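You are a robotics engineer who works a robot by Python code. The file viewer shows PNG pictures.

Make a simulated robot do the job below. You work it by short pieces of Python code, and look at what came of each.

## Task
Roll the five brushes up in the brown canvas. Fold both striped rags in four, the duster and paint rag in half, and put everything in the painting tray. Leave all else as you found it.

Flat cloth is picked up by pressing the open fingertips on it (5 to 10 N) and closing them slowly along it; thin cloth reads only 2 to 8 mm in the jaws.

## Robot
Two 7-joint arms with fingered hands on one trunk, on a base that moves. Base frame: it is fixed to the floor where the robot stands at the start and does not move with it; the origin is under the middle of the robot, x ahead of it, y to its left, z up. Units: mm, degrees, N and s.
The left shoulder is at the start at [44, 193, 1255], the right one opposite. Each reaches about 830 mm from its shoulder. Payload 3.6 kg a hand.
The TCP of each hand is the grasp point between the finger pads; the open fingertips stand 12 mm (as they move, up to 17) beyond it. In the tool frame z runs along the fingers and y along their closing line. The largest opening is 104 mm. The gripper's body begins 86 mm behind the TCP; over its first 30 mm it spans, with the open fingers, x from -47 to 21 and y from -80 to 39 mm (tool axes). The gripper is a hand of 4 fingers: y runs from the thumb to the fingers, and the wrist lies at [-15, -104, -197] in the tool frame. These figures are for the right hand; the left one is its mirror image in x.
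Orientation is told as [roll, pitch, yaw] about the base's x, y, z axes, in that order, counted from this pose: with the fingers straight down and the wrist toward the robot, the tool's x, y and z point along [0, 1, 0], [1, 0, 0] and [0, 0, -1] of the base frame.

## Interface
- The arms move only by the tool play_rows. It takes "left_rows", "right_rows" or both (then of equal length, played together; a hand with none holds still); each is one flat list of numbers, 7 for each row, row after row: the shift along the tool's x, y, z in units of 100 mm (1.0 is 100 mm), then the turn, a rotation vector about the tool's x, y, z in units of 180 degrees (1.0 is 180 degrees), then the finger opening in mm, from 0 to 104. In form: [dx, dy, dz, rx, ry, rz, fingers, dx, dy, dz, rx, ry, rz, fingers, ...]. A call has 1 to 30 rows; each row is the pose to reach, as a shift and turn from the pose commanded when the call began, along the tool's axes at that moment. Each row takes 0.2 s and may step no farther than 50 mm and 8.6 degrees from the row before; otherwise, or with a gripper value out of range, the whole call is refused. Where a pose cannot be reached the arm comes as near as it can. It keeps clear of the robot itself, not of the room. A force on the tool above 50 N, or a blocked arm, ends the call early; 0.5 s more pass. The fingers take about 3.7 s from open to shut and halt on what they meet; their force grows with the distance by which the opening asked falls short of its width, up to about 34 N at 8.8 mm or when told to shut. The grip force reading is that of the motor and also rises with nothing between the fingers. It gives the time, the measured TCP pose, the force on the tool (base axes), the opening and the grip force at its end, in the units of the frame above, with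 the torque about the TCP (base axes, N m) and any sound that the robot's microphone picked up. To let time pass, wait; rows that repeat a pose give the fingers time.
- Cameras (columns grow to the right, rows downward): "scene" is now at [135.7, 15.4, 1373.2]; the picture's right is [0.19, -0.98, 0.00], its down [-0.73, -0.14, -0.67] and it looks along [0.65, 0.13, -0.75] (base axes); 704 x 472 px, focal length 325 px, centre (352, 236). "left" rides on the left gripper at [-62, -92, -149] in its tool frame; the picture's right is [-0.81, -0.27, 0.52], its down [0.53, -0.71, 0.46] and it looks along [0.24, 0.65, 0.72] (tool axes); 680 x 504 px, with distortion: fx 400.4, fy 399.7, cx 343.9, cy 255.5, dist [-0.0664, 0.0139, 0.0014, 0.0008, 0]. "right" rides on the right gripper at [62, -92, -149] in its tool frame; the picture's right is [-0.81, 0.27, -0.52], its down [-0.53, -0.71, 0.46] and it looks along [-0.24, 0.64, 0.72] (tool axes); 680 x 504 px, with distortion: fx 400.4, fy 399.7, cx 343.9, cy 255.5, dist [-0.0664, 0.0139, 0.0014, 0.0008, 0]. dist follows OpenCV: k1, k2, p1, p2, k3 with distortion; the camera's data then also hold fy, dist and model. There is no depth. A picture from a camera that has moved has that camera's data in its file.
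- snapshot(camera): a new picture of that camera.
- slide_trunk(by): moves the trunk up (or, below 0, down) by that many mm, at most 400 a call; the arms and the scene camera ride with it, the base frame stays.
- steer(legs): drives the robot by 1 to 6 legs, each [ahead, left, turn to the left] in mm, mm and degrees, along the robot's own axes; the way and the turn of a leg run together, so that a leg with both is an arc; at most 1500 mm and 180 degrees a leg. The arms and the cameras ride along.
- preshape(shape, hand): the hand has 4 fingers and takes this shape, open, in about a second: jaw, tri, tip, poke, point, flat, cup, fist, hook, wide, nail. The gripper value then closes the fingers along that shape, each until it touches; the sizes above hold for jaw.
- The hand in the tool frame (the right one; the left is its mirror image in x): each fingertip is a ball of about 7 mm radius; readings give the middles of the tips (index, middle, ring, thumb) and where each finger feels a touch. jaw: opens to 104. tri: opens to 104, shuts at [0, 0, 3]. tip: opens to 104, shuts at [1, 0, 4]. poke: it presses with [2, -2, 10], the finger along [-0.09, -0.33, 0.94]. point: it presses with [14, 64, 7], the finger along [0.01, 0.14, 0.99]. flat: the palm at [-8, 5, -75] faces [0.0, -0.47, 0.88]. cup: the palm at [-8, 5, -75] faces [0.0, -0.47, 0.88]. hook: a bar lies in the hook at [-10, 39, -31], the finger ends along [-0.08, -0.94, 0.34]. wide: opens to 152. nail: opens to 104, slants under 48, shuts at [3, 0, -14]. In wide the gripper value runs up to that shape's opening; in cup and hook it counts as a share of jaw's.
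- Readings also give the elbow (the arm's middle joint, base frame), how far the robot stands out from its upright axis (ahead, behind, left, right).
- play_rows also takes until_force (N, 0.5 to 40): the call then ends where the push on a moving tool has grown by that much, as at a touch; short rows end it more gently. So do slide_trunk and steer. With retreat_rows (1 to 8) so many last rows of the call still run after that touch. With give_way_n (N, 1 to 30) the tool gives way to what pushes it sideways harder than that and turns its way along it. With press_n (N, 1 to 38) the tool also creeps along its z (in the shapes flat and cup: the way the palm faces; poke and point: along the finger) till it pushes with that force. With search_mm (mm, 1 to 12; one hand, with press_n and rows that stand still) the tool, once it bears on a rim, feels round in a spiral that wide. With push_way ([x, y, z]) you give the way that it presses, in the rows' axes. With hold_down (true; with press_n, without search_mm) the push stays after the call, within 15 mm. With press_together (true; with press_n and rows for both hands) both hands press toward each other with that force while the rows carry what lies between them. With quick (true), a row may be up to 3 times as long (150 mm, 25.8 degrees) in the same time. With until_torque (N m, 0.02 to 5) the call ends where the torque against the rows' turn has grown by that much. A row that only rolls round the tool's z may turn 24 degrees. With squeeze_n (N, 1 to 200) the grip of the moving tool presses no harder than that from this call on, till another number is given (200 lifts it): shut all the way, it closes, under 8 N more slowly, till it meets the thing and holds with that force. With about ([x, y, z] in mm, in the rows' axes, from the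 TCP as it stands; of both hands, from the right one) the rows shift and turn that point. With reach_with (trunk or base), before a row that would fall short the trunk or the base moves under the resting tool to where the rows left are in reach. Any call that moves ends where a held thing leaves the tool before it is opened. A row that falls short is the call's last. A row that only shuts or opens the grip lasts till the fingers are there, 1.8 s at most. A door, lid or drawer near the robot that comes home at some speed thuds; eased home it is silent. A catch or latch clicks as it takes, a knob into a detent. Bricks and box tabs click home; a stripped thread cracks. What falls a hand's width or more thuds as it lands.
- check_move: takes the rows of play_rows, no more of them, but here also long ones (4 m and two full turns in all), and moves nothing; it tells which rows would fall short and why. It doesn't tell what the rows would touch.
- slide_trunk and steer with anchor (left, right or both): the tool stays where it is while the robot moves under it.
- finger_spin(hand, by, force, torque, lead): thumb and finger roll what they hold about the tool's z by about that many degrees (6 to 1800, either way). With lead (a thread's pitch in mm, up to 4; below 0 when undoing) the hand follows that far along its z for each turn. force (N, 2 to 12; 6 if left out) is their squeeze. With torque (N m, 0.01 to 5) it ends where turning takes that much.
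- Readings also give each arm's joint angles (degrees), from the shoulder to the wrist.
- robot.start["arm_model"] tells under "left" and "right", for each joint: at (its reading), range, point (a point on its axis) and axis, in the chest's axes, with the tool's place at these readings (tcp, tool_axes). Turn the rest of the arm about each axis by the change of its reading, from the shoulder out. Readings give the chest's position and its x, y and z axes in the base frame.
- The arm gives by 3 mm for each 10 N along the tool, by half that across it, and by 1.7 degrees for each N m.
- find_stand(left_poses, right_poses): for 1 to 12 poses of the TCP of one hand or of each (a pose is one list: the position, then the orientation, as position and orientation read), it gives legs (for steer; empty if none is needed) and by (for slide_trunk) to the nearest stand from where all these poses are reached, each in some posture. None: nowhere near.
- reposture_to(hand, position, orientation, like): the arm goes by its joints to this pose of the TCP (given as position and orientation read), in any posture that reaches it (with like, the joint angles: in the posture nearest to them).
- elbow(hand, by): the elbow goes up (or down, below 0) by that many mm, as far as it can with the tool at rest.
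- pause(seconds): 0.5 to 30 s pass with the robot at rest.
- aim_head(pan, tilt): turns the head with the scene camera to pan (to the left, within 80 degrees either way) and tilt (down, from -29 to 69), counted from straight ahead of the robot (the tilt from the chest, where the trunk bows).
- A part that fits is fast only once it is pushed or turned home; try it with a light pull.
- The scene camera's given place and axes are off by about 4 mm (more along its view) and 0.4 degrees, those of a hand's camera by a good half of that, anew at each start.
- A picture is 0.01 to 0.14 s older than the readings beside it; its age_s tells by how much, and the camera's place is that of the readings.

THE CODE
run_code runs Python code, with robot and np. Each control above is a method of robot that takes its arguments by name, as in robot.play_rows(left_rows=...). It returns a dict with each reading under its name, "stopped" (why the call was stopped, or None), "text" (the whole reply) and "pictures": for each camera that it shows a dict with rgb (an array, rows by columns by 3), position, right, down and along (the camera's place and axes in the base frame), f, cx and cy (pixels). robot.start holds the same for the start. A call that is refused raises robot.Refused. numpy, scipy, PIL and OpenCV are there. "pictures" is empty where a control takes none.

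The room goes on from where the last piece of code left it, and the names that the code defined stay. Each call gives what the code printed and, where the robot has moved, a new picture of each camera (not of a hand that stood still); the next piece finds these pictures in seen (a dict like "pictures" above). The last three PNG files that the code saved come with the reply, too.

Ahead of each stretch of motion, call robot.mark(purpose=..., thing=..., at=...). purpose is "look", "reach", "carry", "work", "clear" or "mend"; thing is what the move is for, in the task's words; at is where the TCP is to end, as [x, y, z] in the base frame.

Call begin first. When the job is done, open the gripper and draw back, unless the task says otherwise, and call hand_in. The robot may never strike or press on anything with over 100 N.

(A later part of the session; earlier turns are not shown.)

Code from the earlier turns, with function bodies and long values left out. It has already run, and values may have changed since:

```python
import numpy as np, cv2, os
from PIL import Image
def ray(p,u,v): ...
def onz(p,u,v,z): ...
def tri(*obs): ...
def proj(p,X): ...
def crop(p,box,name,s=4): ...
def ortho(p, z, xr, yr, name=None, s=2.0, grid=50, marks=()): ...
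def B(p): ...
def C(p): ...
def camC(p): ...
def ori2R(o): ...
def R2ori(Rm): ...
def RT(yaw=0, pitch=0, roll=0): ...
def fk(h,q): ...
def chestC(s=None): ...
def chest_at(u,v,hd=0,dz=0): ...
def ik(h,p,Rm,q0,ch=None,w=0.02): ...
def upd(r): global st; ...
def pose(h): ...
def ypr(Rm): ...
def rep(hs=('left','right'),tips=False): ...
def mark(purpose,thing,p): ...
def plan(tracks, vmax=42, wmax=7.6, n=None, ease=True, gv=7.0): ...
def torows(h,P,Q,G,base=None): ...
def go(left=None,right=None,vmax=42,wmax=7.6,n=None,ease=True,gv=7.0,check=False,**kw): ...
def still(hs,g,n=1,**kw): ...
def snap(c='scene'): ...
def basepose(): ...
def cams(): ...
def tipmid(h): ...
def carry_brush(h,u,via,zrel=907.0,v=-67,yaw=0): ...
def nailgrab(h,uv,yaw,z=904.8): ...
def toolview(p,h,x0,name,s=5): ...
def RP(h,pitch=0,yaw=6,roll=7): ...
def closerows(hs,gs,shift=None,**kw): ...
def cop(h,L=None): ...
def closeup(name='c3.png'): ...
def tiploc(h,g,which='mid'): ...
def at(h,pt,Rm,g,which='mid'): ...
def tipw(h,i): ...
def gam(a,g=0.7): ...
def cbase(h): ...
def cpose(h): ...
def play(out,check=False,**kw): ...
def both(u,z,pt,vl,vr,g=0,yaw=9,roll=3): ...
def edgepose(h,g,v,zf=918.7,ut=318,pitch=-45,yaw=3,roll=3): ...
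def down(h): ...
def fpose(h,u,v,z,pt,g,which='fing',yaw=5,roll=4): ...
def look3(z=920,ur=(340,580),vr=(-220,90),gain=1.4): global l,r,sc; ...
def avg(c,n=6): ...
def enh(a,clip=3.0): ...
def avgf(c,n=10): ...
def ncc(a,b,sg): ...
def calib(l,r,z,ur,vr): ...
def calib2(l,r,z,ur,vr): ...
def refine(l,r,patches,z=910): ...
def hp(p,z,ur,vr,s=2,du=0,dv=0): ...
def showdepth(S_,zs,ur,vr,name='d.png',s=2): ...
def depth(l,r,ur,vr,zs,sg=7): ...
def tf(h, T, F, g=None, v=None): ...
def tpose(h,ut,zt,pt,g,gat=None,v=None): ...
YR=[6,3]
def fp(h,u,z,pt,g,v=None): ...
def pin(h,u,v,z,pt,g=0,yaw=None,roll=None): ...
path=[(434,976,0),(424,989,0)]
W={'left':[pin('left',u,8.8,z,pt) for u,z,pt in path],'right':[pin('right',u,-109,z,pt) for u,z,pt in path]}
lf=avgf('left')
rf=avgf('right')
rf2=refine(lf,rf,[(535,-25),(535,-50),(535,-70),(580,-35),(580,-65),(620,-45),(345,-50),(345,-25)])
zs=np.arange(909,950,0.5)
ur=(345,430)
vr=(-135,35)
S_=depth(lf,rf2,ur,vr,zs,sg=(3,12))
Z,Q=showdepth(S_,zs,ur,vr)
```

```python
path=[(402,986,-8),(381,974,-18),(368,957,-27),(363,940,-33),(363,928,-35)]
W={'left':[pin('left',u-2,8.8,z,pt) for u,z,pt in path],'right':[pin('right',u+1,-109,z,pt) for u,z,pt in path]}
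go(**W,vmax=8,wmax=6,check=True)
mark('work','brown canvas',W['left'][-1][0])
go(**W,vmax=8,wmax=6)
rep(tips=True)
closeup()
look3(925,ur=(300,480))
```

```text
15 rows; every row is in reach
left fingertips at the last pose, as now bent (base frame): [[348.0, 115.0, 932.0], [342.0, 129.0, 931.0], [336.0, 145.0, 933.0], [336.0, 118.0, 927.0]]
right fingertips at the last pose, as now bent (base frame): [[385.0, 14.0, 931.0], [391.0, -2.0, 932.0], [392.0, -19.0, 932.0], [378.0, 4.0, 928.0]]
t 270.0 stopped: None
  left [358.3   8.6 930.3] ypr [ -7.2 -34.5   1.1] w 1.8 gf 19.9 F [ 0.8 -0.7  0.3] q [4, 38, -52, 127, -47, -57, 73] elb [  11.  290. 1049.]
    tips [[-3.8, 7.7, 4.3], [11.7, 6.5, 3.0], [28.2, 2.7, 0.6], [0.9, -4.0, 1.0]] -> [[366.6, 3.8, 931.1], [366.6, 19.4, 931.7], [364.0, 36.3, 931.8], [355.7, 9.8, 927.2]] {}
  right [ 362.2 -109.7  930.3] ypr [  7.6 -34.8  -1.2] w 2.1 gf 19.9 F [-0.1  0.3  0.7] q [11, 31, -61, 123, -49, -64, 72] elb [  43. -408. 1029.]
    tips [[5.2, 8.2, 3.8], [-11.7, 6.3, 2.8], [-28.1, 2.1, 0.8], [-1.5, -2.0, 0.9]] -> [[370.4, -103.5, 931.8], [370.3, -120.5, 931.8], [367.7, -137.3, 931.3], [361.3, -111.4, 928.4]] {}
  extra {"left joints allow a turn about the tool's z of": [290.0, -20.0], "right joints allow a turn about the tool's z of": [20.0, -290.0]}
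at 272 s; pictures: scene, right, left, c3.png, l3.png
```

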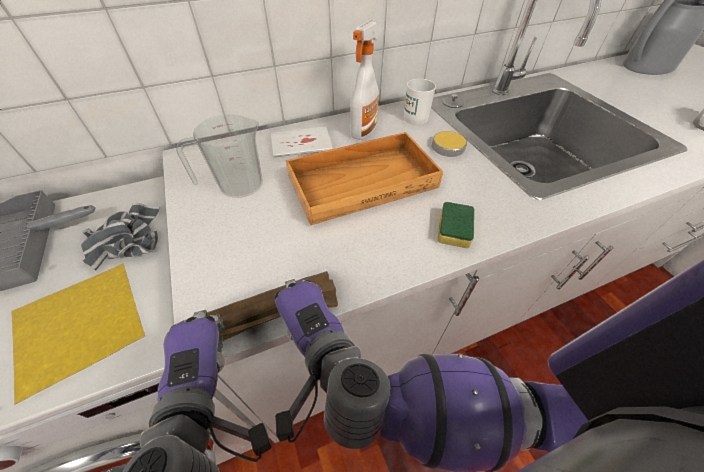

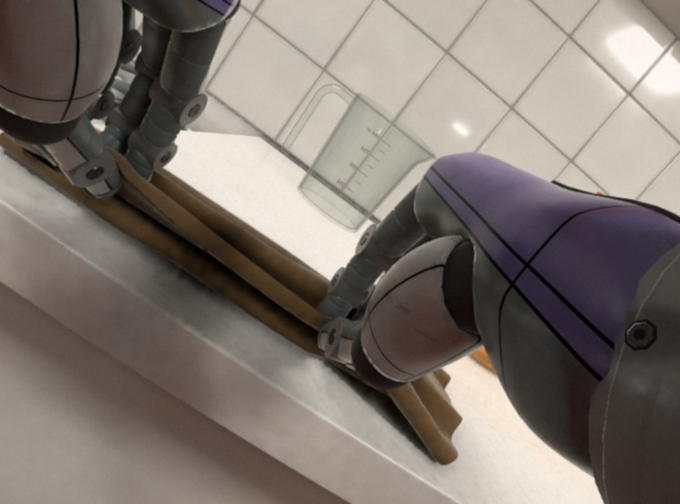

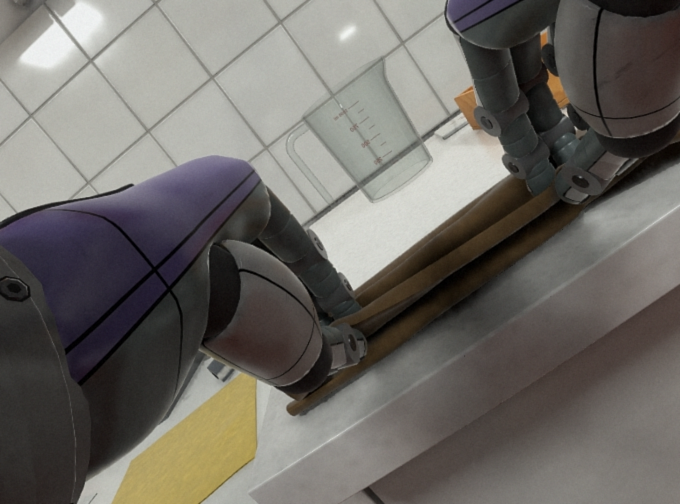

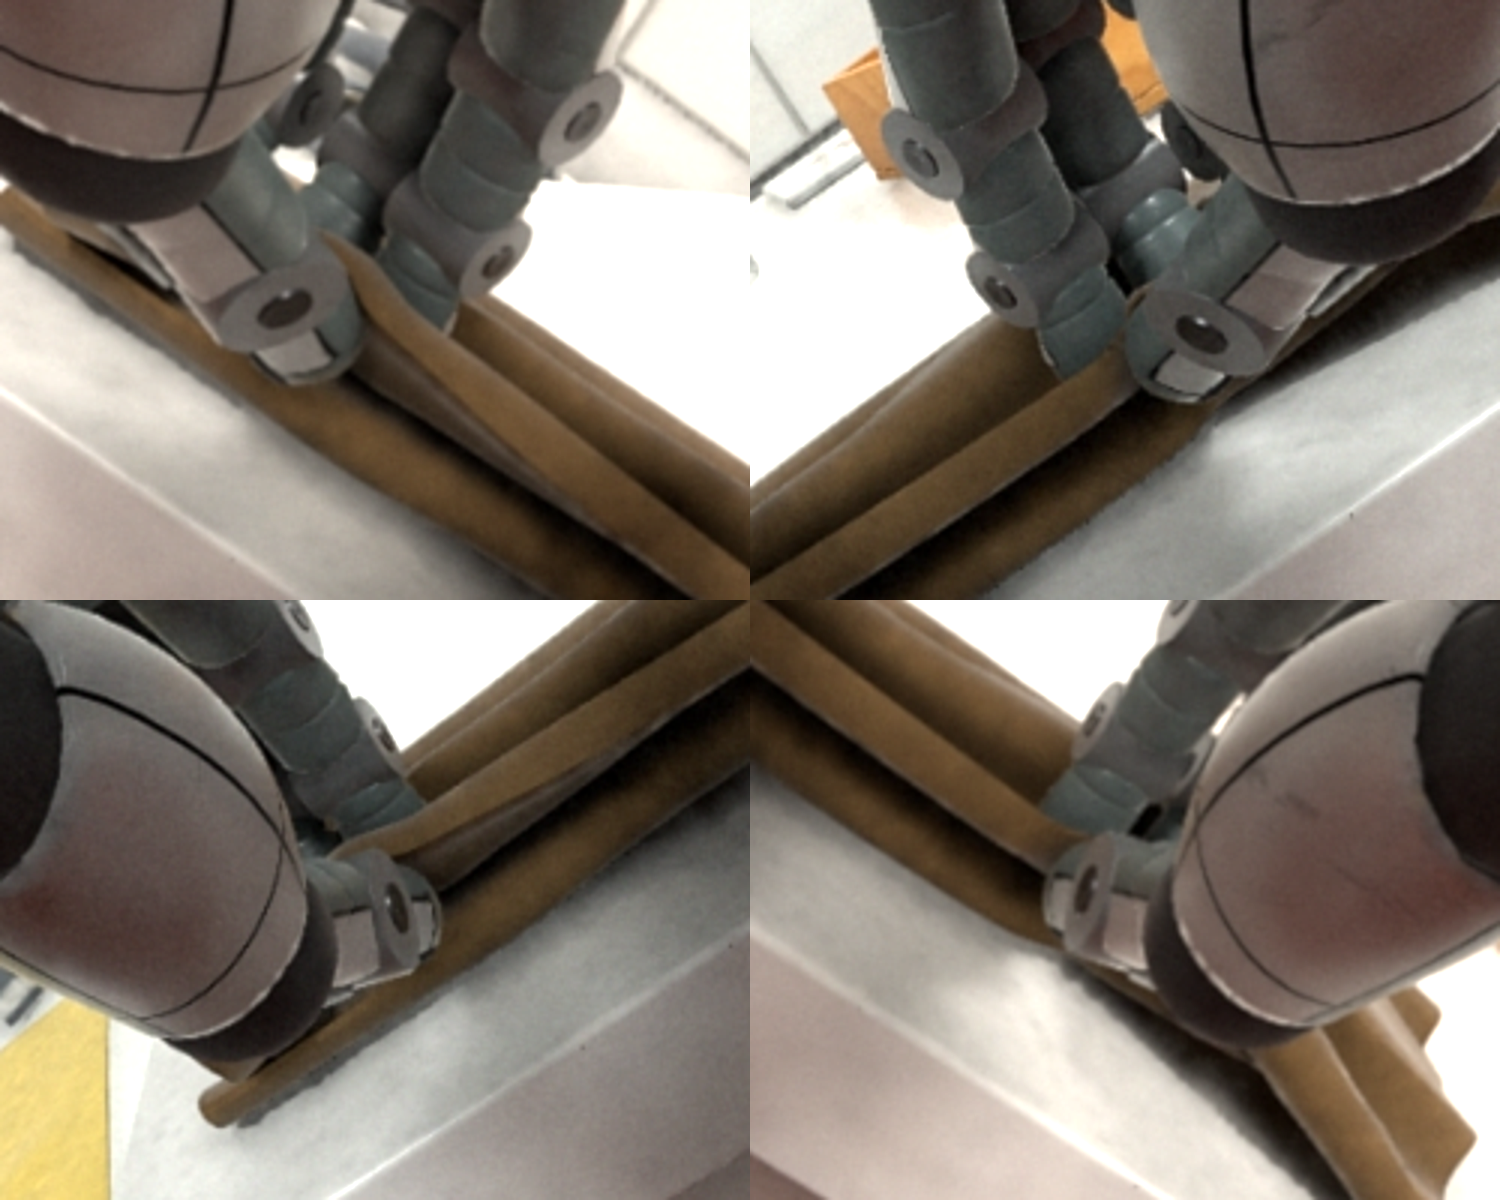

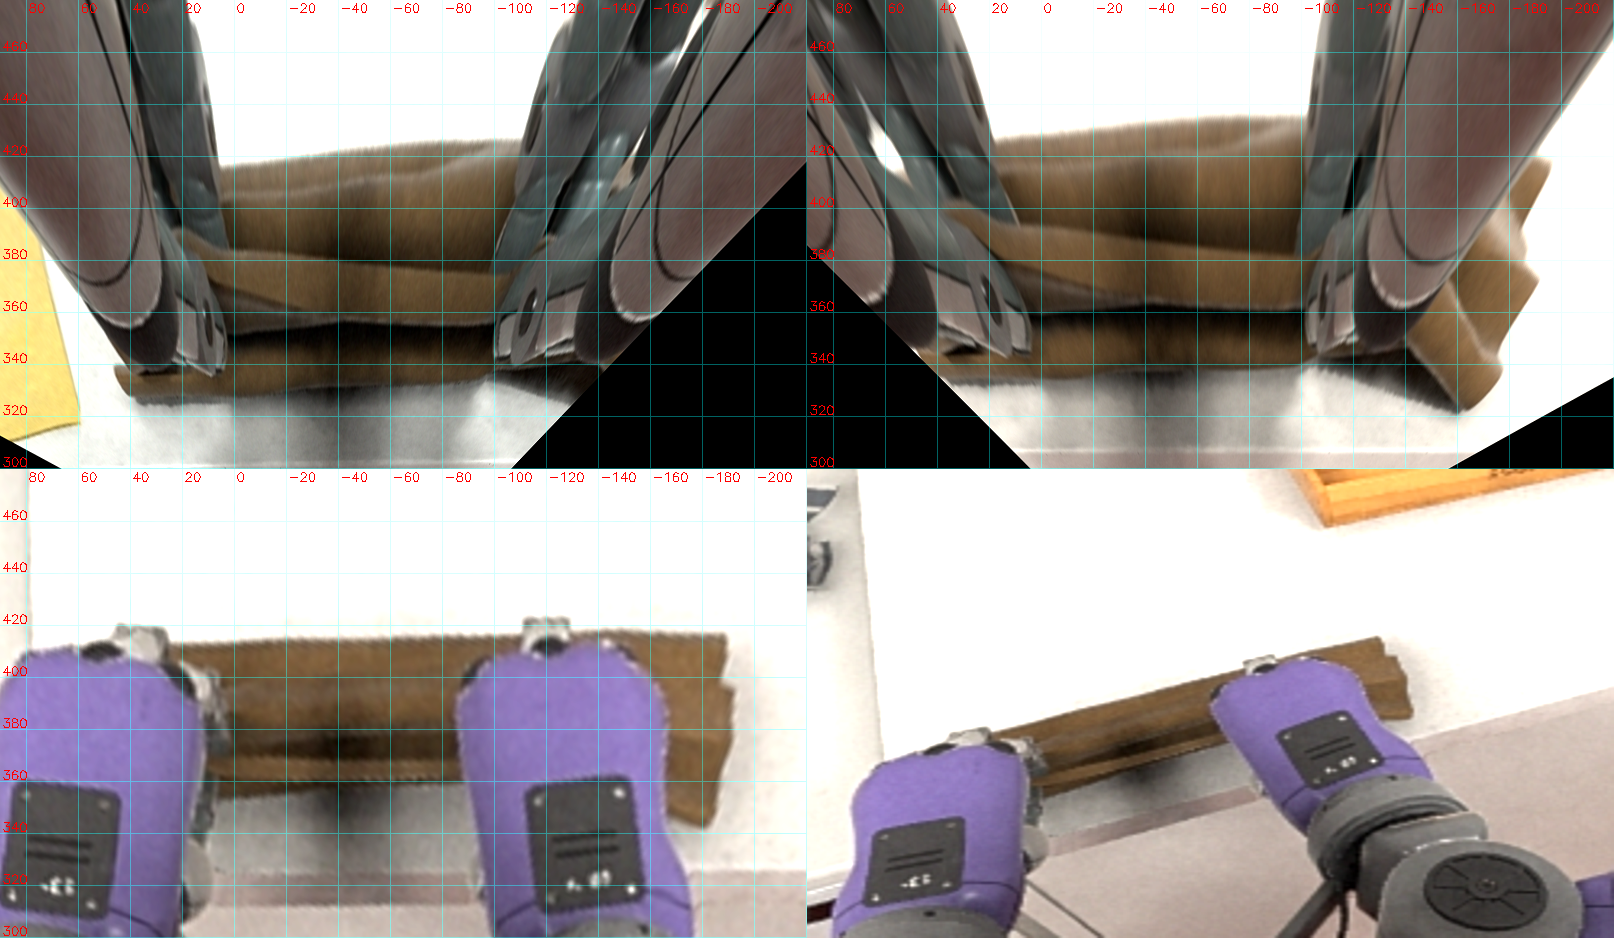

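```python
YR=[6,3];VL,VR=8.8,-109.5
WL=[tf('left',(347,926),(367,938),v=8.8),tf('left',(336,930),(372,952),v=8),tf('left',(345,958),(405,962),v=2),tf('left',(372,975),(432,950),v=-4)]
WR=[tf('right',(350,926),(371,938),v=-109.5),tf('right',(338,930),(375,952),v=-111),tf('right',(347,958),(407,962),v=-120),tf('right',(374,975),(434,950),v=-128)]
mark('clear','brown canvas',WL[-1][0])
go(left=WL,right=WR,vmax=14,gv=6,wmax=7)
rep(tips=True)
look3(925,ur=(300,480))
closeup()
```

```text
t 275.3 stopped: None
  left [403.3  -4.  966.3] ypr [-6.4 21.  -5.5] w 50.0 gf 0.0 F [-0.2 -0.2  0.4] q [41, 23, -38, 109, 34, -102, 42] elb [ 191.  219. 1072.]
    tips [[-5.5, 31.7, 3.5], [10.4, 32.1, 4.5], [28.1, 33.0, -0.1], [-0.1, -33.2, 3.3]] -> [[431.0, -13.0, 952.2], [432.2, 2.7, 949.7], [436.1, 20.5, 952.1], [371.3, -0.8, 975.1]] {}
  right [ 405.3 -128.4  965.7] ypr [ 6.5 21.1  5.3] w 50.0 gf 0.1 F [-0.3 -0.2  0.1] q [40, 18, -38, 108, 30, -105, 41] elb [ 194. -347. 1063.]
    tips [[6.7, 32.8, 4.3], [-10.5, 32.0, 3.9], [-27.6, 31.5, 0.3], [-0.1, -32.6, 2.7]] -> [[433.6, -118.1, 950.5], [434.4, -135.3, 949.7], [436.6, -152.5, 951.7], [374.1, -131.8, 974.9]] {}
  extra {"left joints allow a turn about the tool's z of": [140.0, -40.0], "right joints allow a turn about the tool's z of": [140.0, -140.0]}
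at 275 s; pictures: scene, right, left, l3.png, c3.png
```

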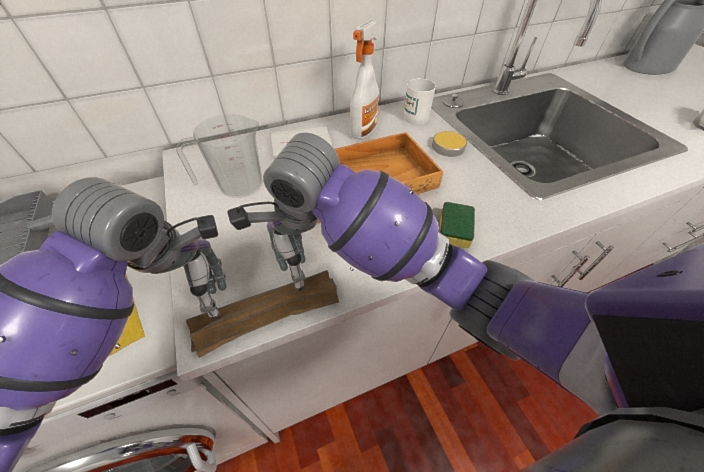

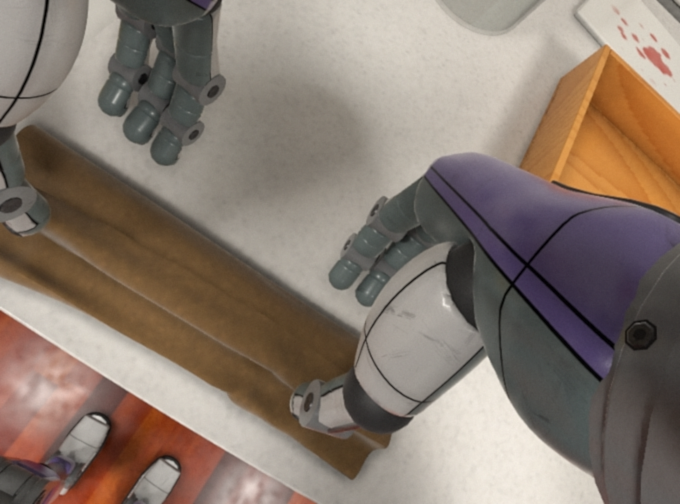

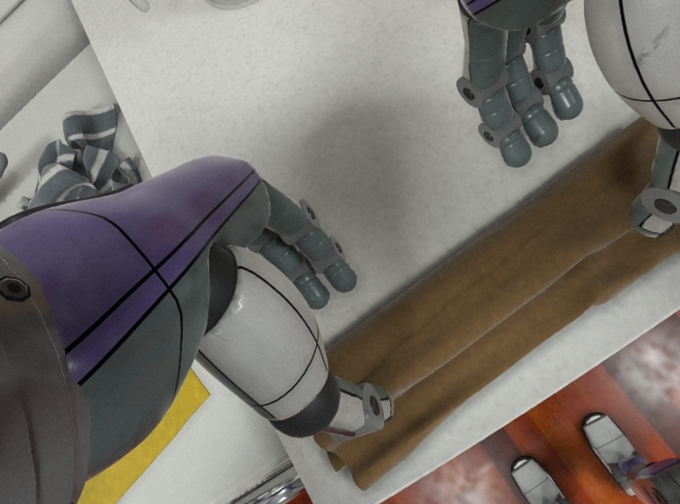

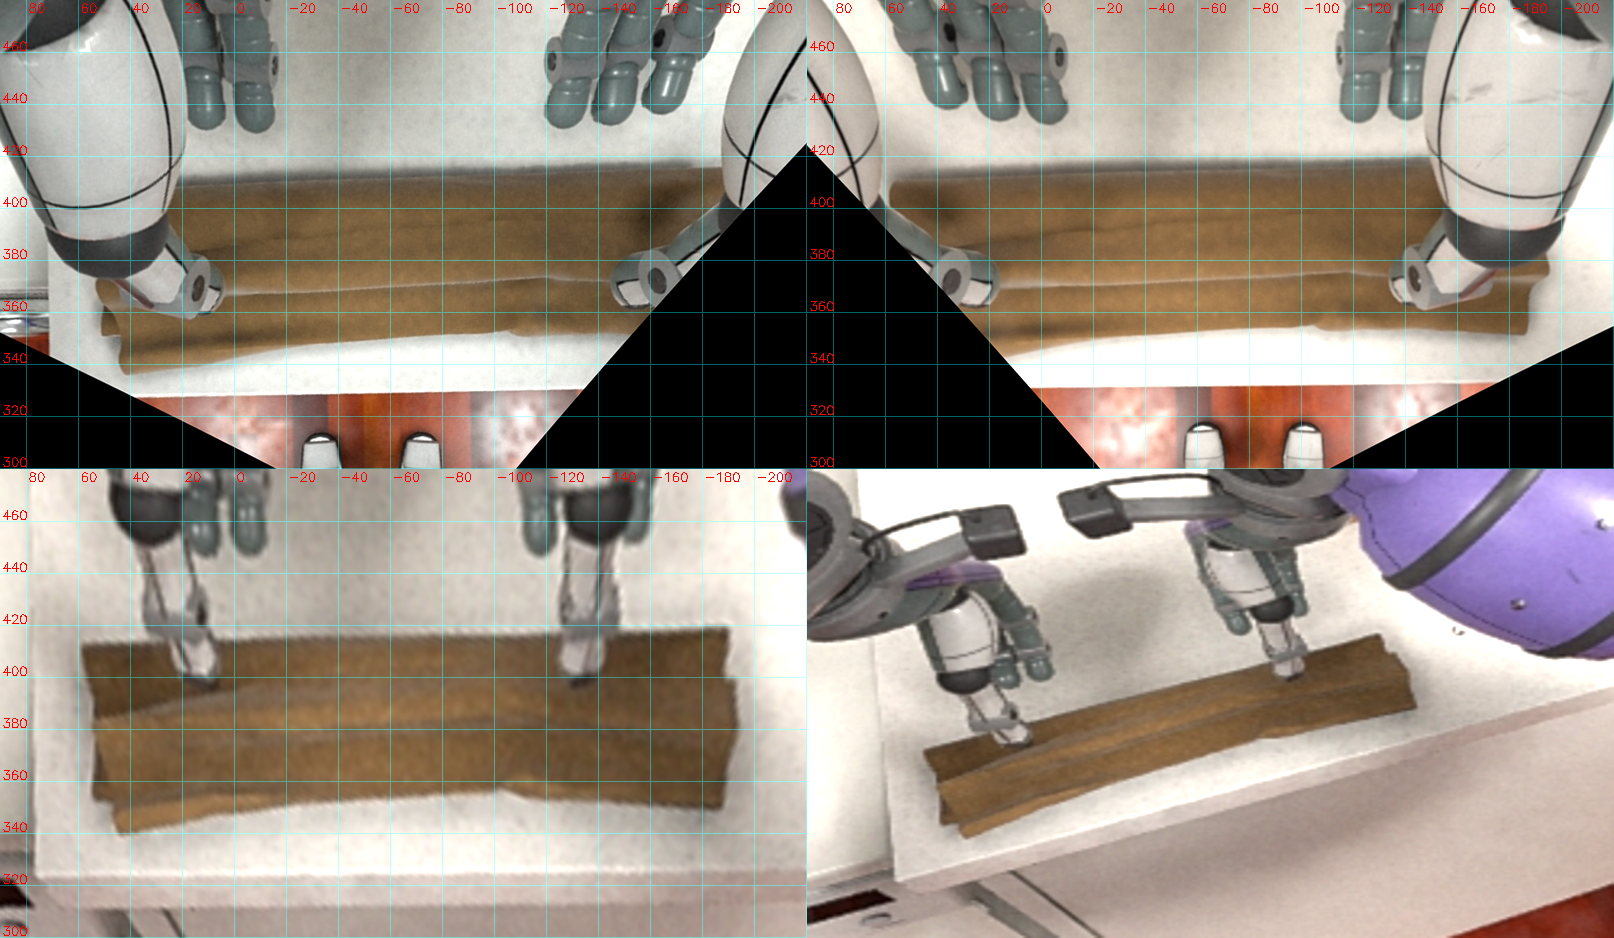

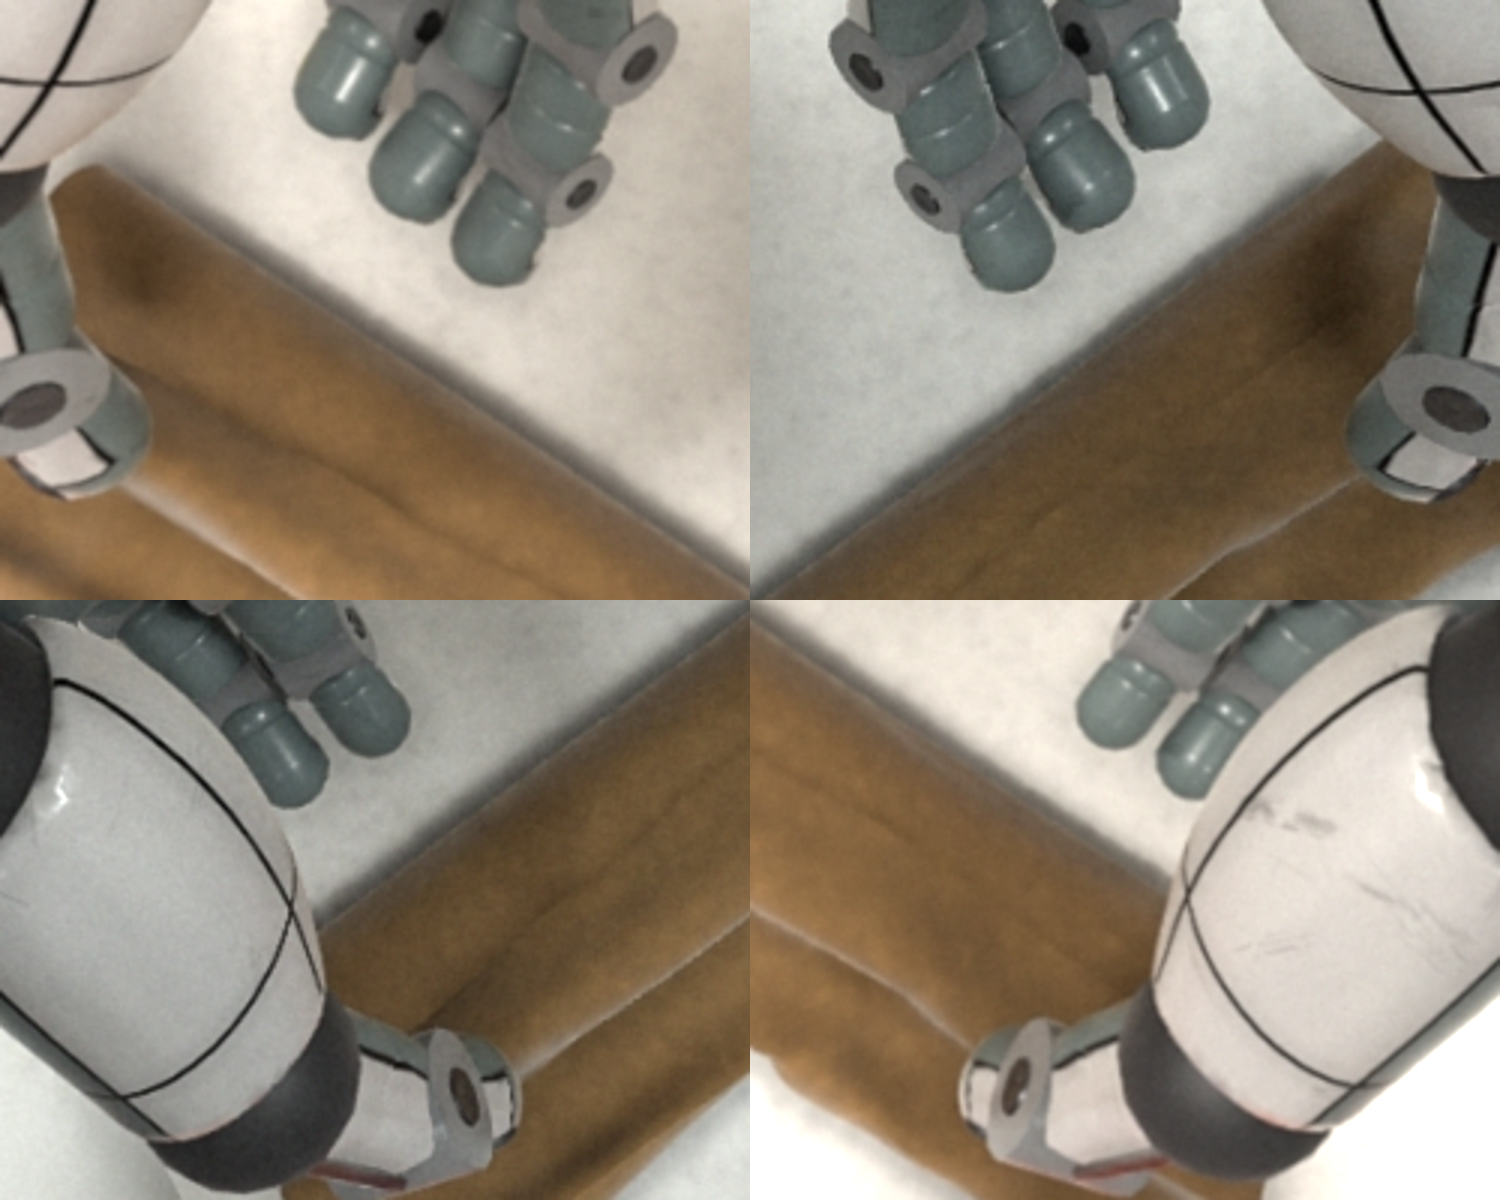

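```python
lf=avgf('left');rf=avgf('right');sf=avgf('scene');print(lf['position'],rf['position'])
z8=lambda p,b,s:cv2.resize(enh(p['rgb'][b[1]:b[3],b[0]:b[2]].astype(np.uint8),2.5),None,fx=s,fy=s,interpolation=cv2.INTER_CUBIC)
Image.fromarray(np.hstack([z8(lf,(290,340,470,504),5),z8(rf,(230,340,410,504),5)])).save('a.png')
Image.fromarray(z8(sf,(170,255,350,370),8)).save('b.png')
rf2=refine(lf,rf,[(470,-35),(470,-60),(470,-90),(520,-35),(520,-65),(520,-100),(570,-65)])
zs=np.arange(909,946,0.5);ur=(335,425);vr=(-135,5)
S_=depth(lf,rf2,ur,vr,zs,sg=(2.5,14));Z,Q=showdepth(S_,zs,ur,vr)
for v in(-20,-45,-70,-95,-115):
    j=int((vr[1]-v)*2);print(v,[(u,int(Z[int((ur[1]-u)*2),j])) for u in list(range(348,418,3)) if Q[int((ur[1]-u)*2),j]>0.4])
```

```text
[ 365.88229972  -47.48834335 1142.8       ] [ 369.33242005  -84.698781   1142.8       ]
7 patches [-0.12  0.99  1.74 -1.32 -0.65 -0.73] 0.13
-20 [(348, 926), (351, 926), (354, 923), (357, 922), (360, 923), (363, 923), (366, 928), (369, 936), (372, 937), (375, 937), (378, 936), (381, 933), (384, 932), (387, 937), (390, 932), (393, 933), (396, 933), (399, 933), (402, 933), (405, 945), (408, 942), (411, 929), (414, 913), (417, 923)]
-45 [(348, 926), (351, 924), (354, 924), (357, 923), (360, 923), (363, 923), (366, 925), (369, 935), (372, 937), (375, 938), (378, 938), (381, 936), (384, 935), (387, 934), (390, 933), (393, 934), (396, 934), (399, 934), (402, 935), (405, 931), (408, 945), (411, 931), (414, 918), (417, 930)]
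-70 [(348, 915), (351, 923), (354, 923), (357, 922), (360, 922), (363, 923), (366, 924), (369, 926), (372, 938), (375, 938), (378, 939), (381, 938), (384, 937), (387, 936), (390, 935), (393, 935), (396, 935), (399, 934), (402, 934), (405, 932), (408, 945), (411, 935), (414, 920), (417, 910)]
-95 [(348, 913), (351, 921), (354, 923), (357, 925), (360, 923), (363, 923), (366, 924), (369, 926), (372, 927), (375, 940), (378, 940), (381, 939), (384, 938), (387, 938), (390, 938), (393, 938), (396, 936), (399, 934), (402, 934), (405, 932), (408, 926), (411, 935), (414, 917), (417, 909)]
-115 [(348, 915), (351, 923), (354, 925), (357, 927), (360, 926), (363, 924), (366, 924), (369, 923), (372, 930), (375, 933), (378, 939), (381, 939), (384, 938), (387, 937), (390, 936), (393, 934), (396, 935), (399, 934), (402, 933), (405, 932), (408, 945), (411, 928), (414, 945), (417, 935)]
at 275 s; pictures: a.png, b.png, d.png
```

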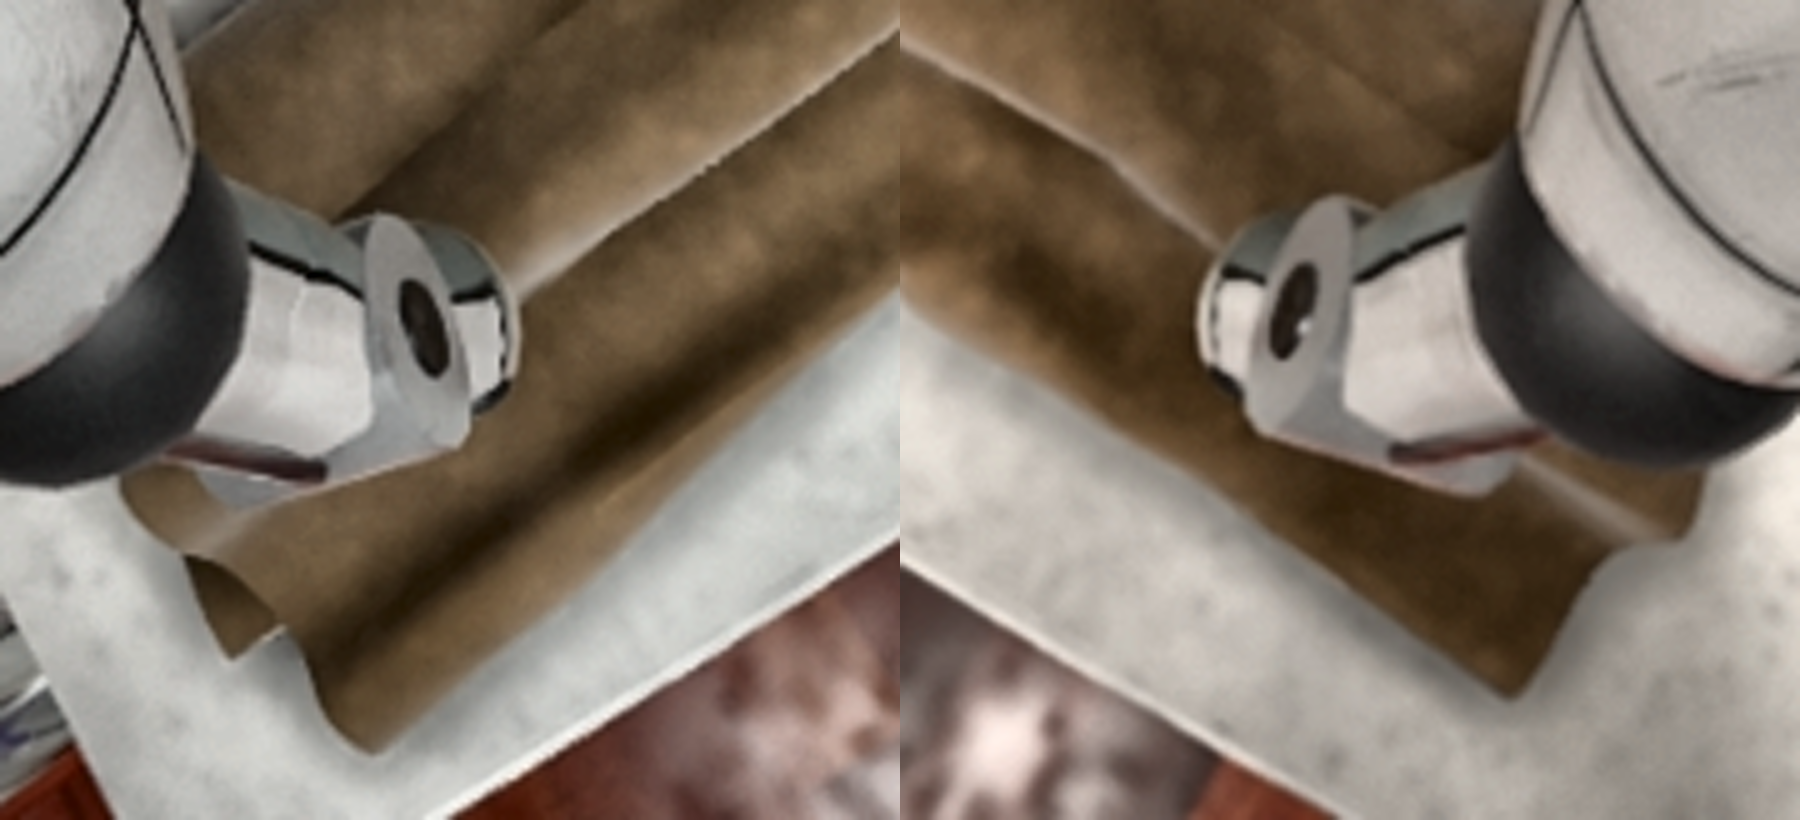

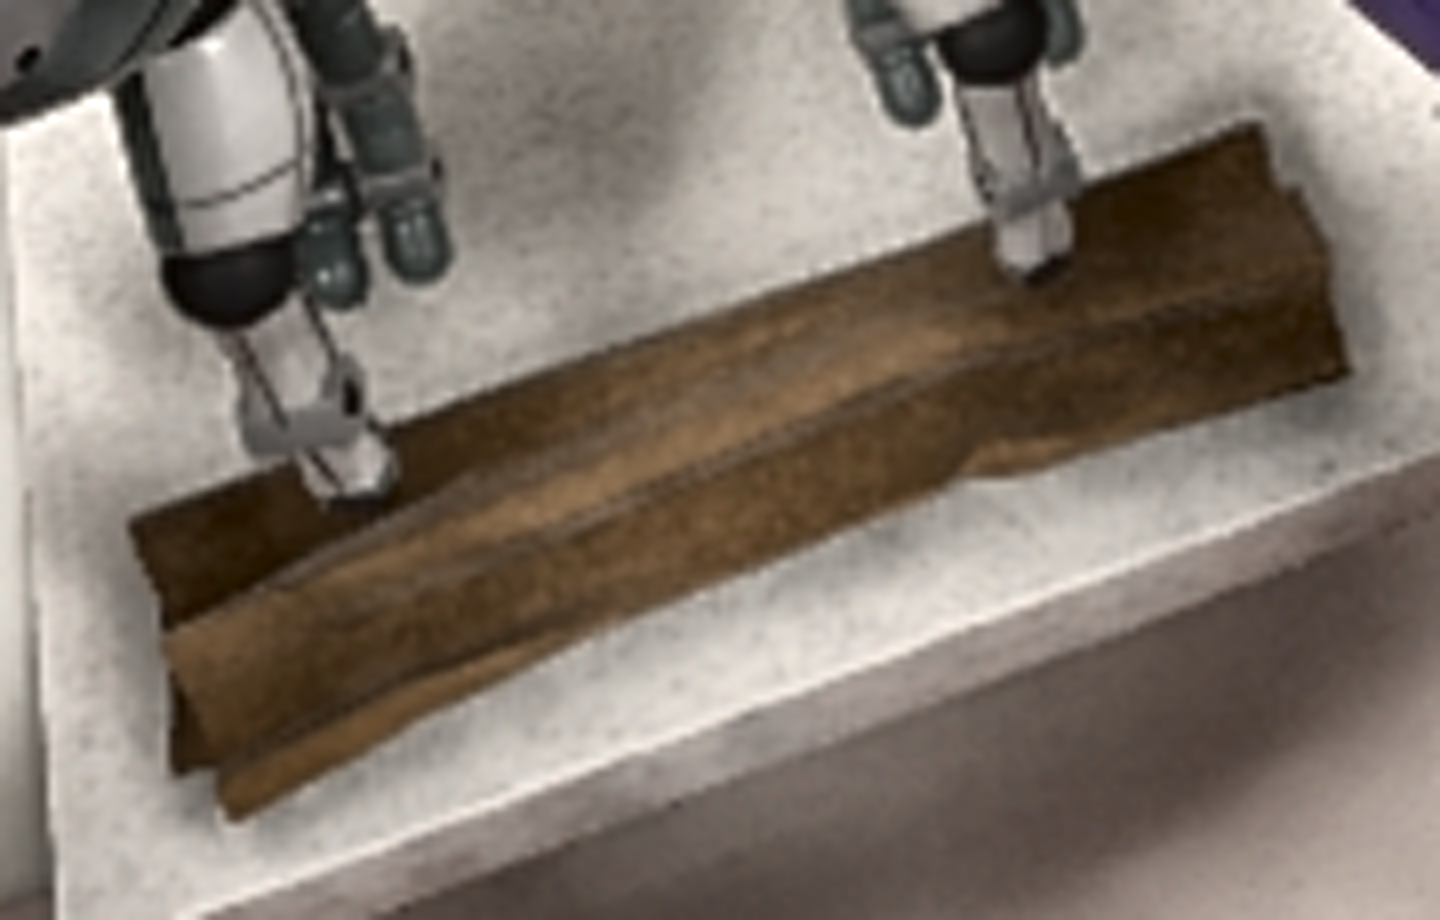

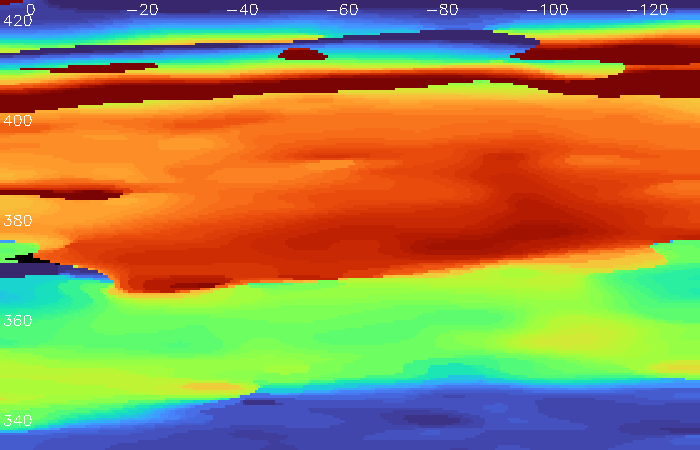

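```python
YR=[8,2];VL,VR=-9,-128
WL=[tf('left',(358,958),(400,955)),tf('left',(349,934),(383,946)),tf('left',(350,927),(382,941.5))]
WR=[tf('right',(364,958),(406,955)),tf('right',(356,935),(391,947)),tf('right',(357,928),(390,943))]
mark('mend','brown canvas',WL[-1][0])
go(left=WL,right=WR,vmax=12,gv=6,wmax=7)
rep(tips=True)
pw=down('right');pw[0]=0
still(['left','right'],None,3,press_n=1.5,push_way=pw)
rep(tips=True);print(cop('left'),cop('right'))
closeup()
```

```text
t 277.8 stopped: None
  left [364.9  -9.  937.3] ypr [ -8.9 -26.2   2.1] w 20.6 gf 0.0 F [ 0.2 -0.4  0.4] q [12, 36, -54, 130, -31, -66, 61] elb [  47.  279. 1043.]
    tips [[-6.8, 17.8, 3.9], [11.2, 16.3, 3.5], [28.5, 17.7, -0.2], [-0.4, -18.1, 2.5]] -> [[381.4, -18.3, 941.4], [382.4, -0.2, 941.7], [384.4, 16.8, 946.2], [349.9, -6.9, 927.1]] {}
  right [ 372.2 -128.   938.6] ypr [  8.9 -26.   -2.2] w 21.0 gf 0.0 F [ 0.2 -0.1 -0.1] q [13, 32, -54, 128, -31, -68, 59] elb [  56. -415. 1033.]
    tips [[6.2, 18.5, 5.3], [-11.0, 18.0, 3.0], [-28.3, 19.2, -0.4], [0.0, -18.9, 3.2]] -> [[390.1, -119.2, 941.7], [391.0, -136.3, 944.2], [393.0, -153.4, 948.4], [356.8, -130.6, 927.4]] {}
  extra {"left joints allow a turn about the tool's z of": [290.0, -40.0], "right joints allow a turn about the tool's z of": [40.0, -300.0]}
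t 278.7 stopped: None
  left [364.9  -8.8 936.1] ypr [ -8.9 -26.2   2.1] w 20.6 gf 0.1 F [ 0.4 -0.4  0.6] q [12, 36, -54, 129, -31, -66, 62] elb [  46.  278. 1043.]
    tips [[-6.8, 17.8, 3.9], [11.2, 16.3, 3.5], [28.5, 17.7, -0.2], [-0.4, -18.1, 2.5]] -> [[381.5, -18.1, 940.2], [382.5, -0.0, 940.5], [384.5, 17.0, 945.0], [349.9, -6.7, 925.9]] {}
  right [ 372.2 -127.9  936.7] ypr [  8.8 -25.9  -2.2] w 22.8 gf 0.0 F [ 0.  -0.2  0.1] q [13, 32, -54, 127, -31, -67, 59] elb [  56. -414. 1033.]
    tips [[6.2, 17.4, 3.6], [-11.0, 18.0, 3.0], [-28.3, 19.2, -0.4], [0.0, -18.9, 3.2]] -> [[388.4, -119.3, 940.9], [391.0, -136.3, 942.2], [393.0, -153.3, 946.4], [356.8, -130.4, 925.6]] {}
  extra {'left_mean force': [0.44, -0.34, 0.47], 'right_mean force': [0.18, -0.14, 0.01], "left joints allow a turn about the tool's z of": [290.0, -40.0], "right joints allow a turn about the tool's z of": [40.0, -300.0]}
(np.float64(-176.6), np.float64(79.6), np.float64(0.6)) (np.float64(-3.8), np.float64(24.3), np.float64(0.1))
at 279 s; pictures: scene, right, left, c3.png
```

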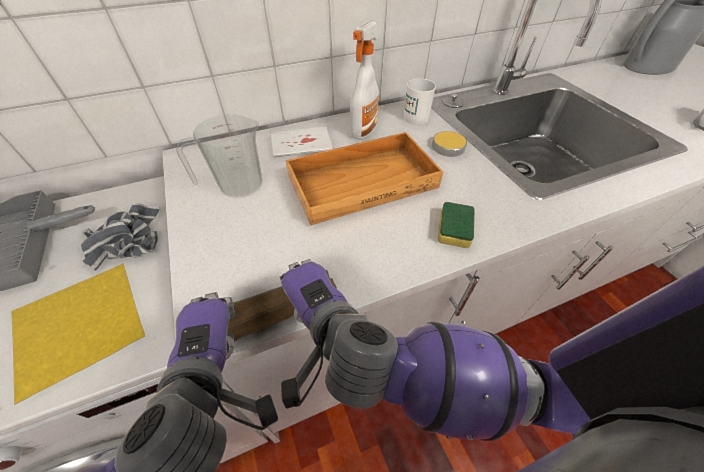

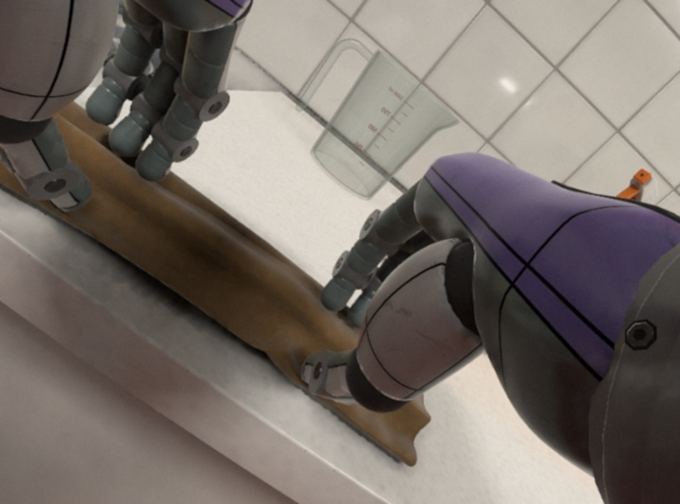

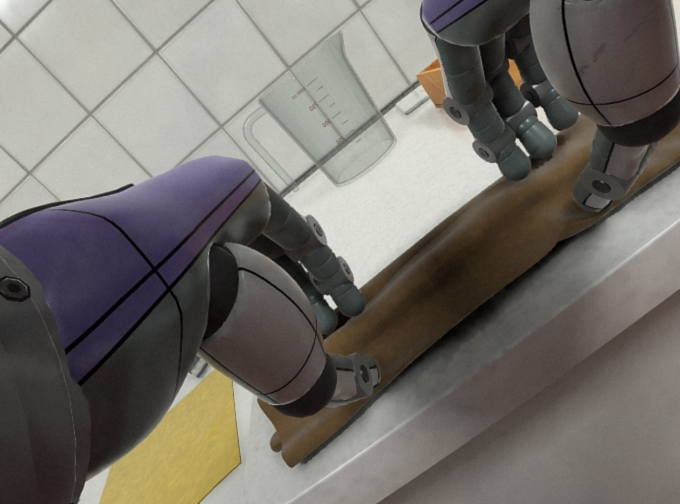

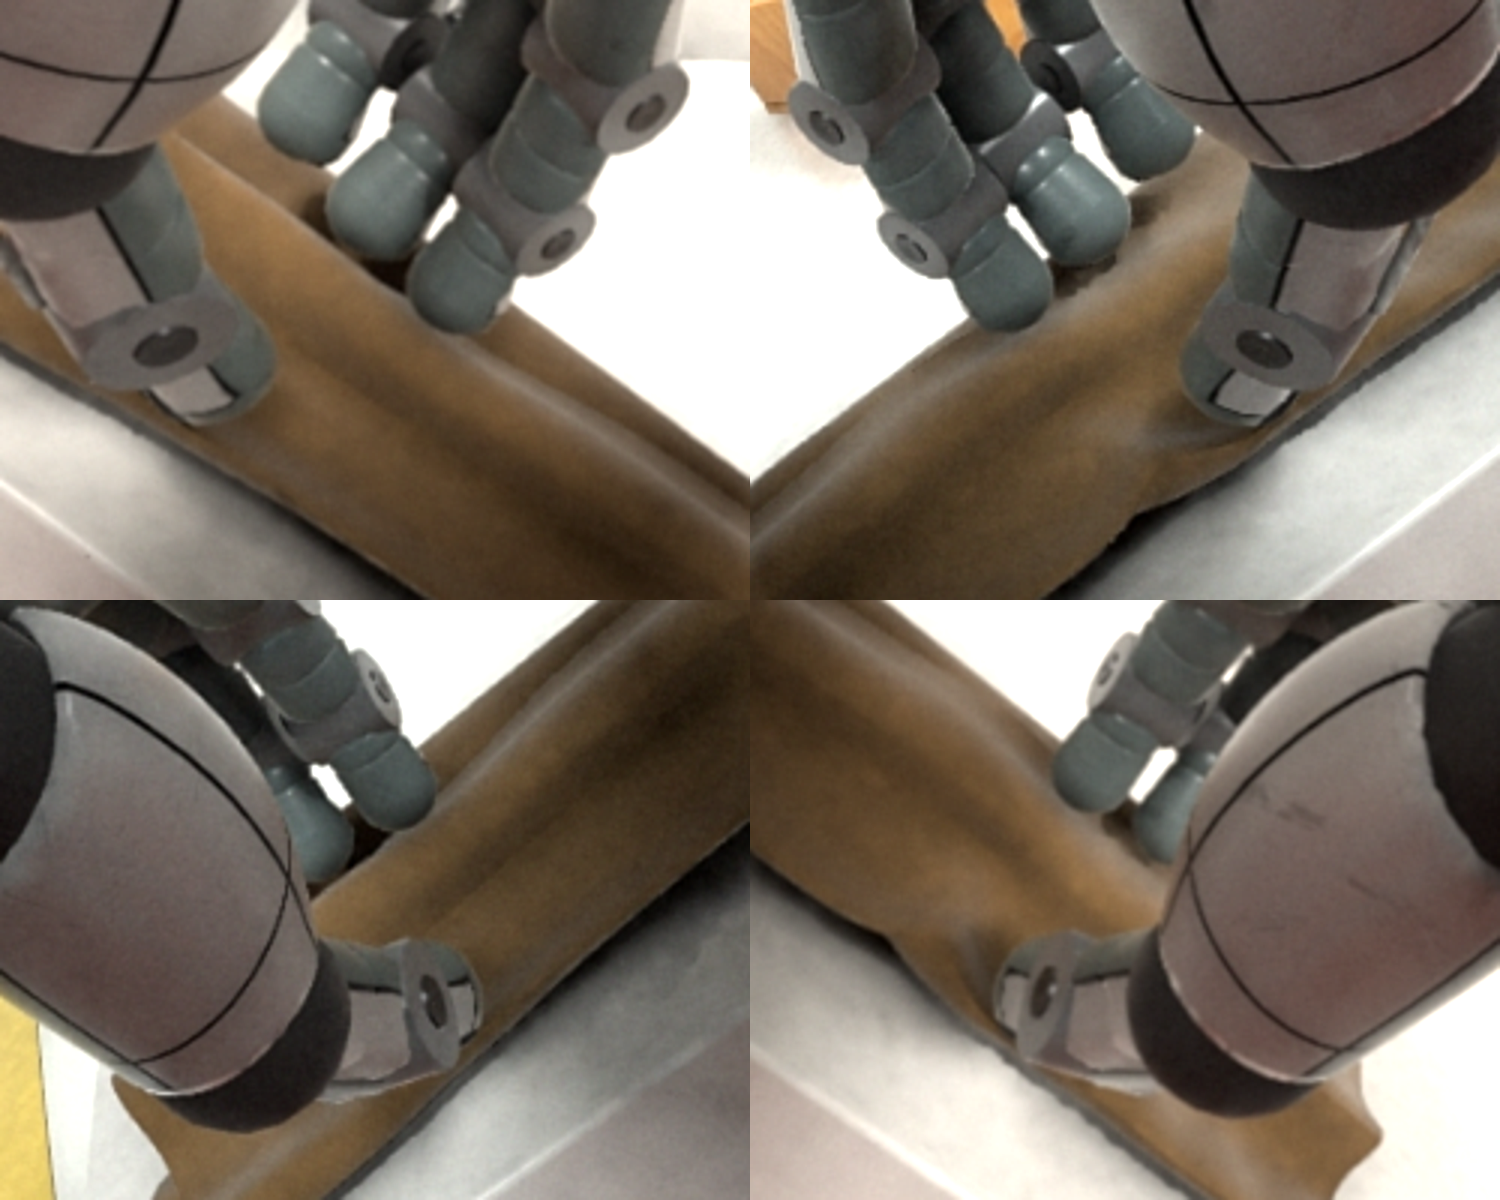

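```python
WL=[tf('left',(350,923),(382,936.5))];WR=[tf('right',(357,923),(390,938))]
mark('mend','brown canvas',WL[-1][0])
go(left=WL,right=WR,vmax=2,gv=6,wmax=7,ease=False,until_force=1.5)
rep(tips=True)
closeup()
```

```text
t 279.9 stopped: None
  left [364.5  -8.8 933.4] ypr [ -8.8 -25.1   1.8] w 20.6 gf 0.0 F [ 0.4 -0.5  0.6] q [12, 36, -54, 129, -29, -66, 61] elb [  48.  279. 1043.]
    tips [[-6.8, 17.8, 3.9], [11.2, 16.3, 3.5], [28.5, 17.7, -0.2], [-0.4, -18.1, 2.5]] -> [[381.1, -18.2, 937.2], [382.1, -0.1, 937.5], [384.2, 16.9, 941.9], [349.3, -6.8, 923.4]] {}
  right [ 372.2 -127.7  933.7] ypr [  8.8 -26.6  -2.1] w 22.8 gf 0.0 F [-0.2 -0.3  0.3] q [13, 32, -54, 127, -32, -66, 60] elb [  52. -415. 1032.]
    tips [[6.2, 17.4, 3.6], [-11.0, 18.0, 3.0], [-28.3, 19.2, -0.4], [0.0, -18.9, 3.2]] -> [[388.3, -119.1, 938.1], [390.9, -136.0, 939.4], [392.8, -153.1, 943.6], [356.9, -130.2, 922.4]] {}
  extra {"left joints allow a turn about the tool's z of": [290.0, -40.0], "right joints allow a turn about the tool's z of": [30.0, -290.0]}
at 280 s; pictures: scene, c3.png
```

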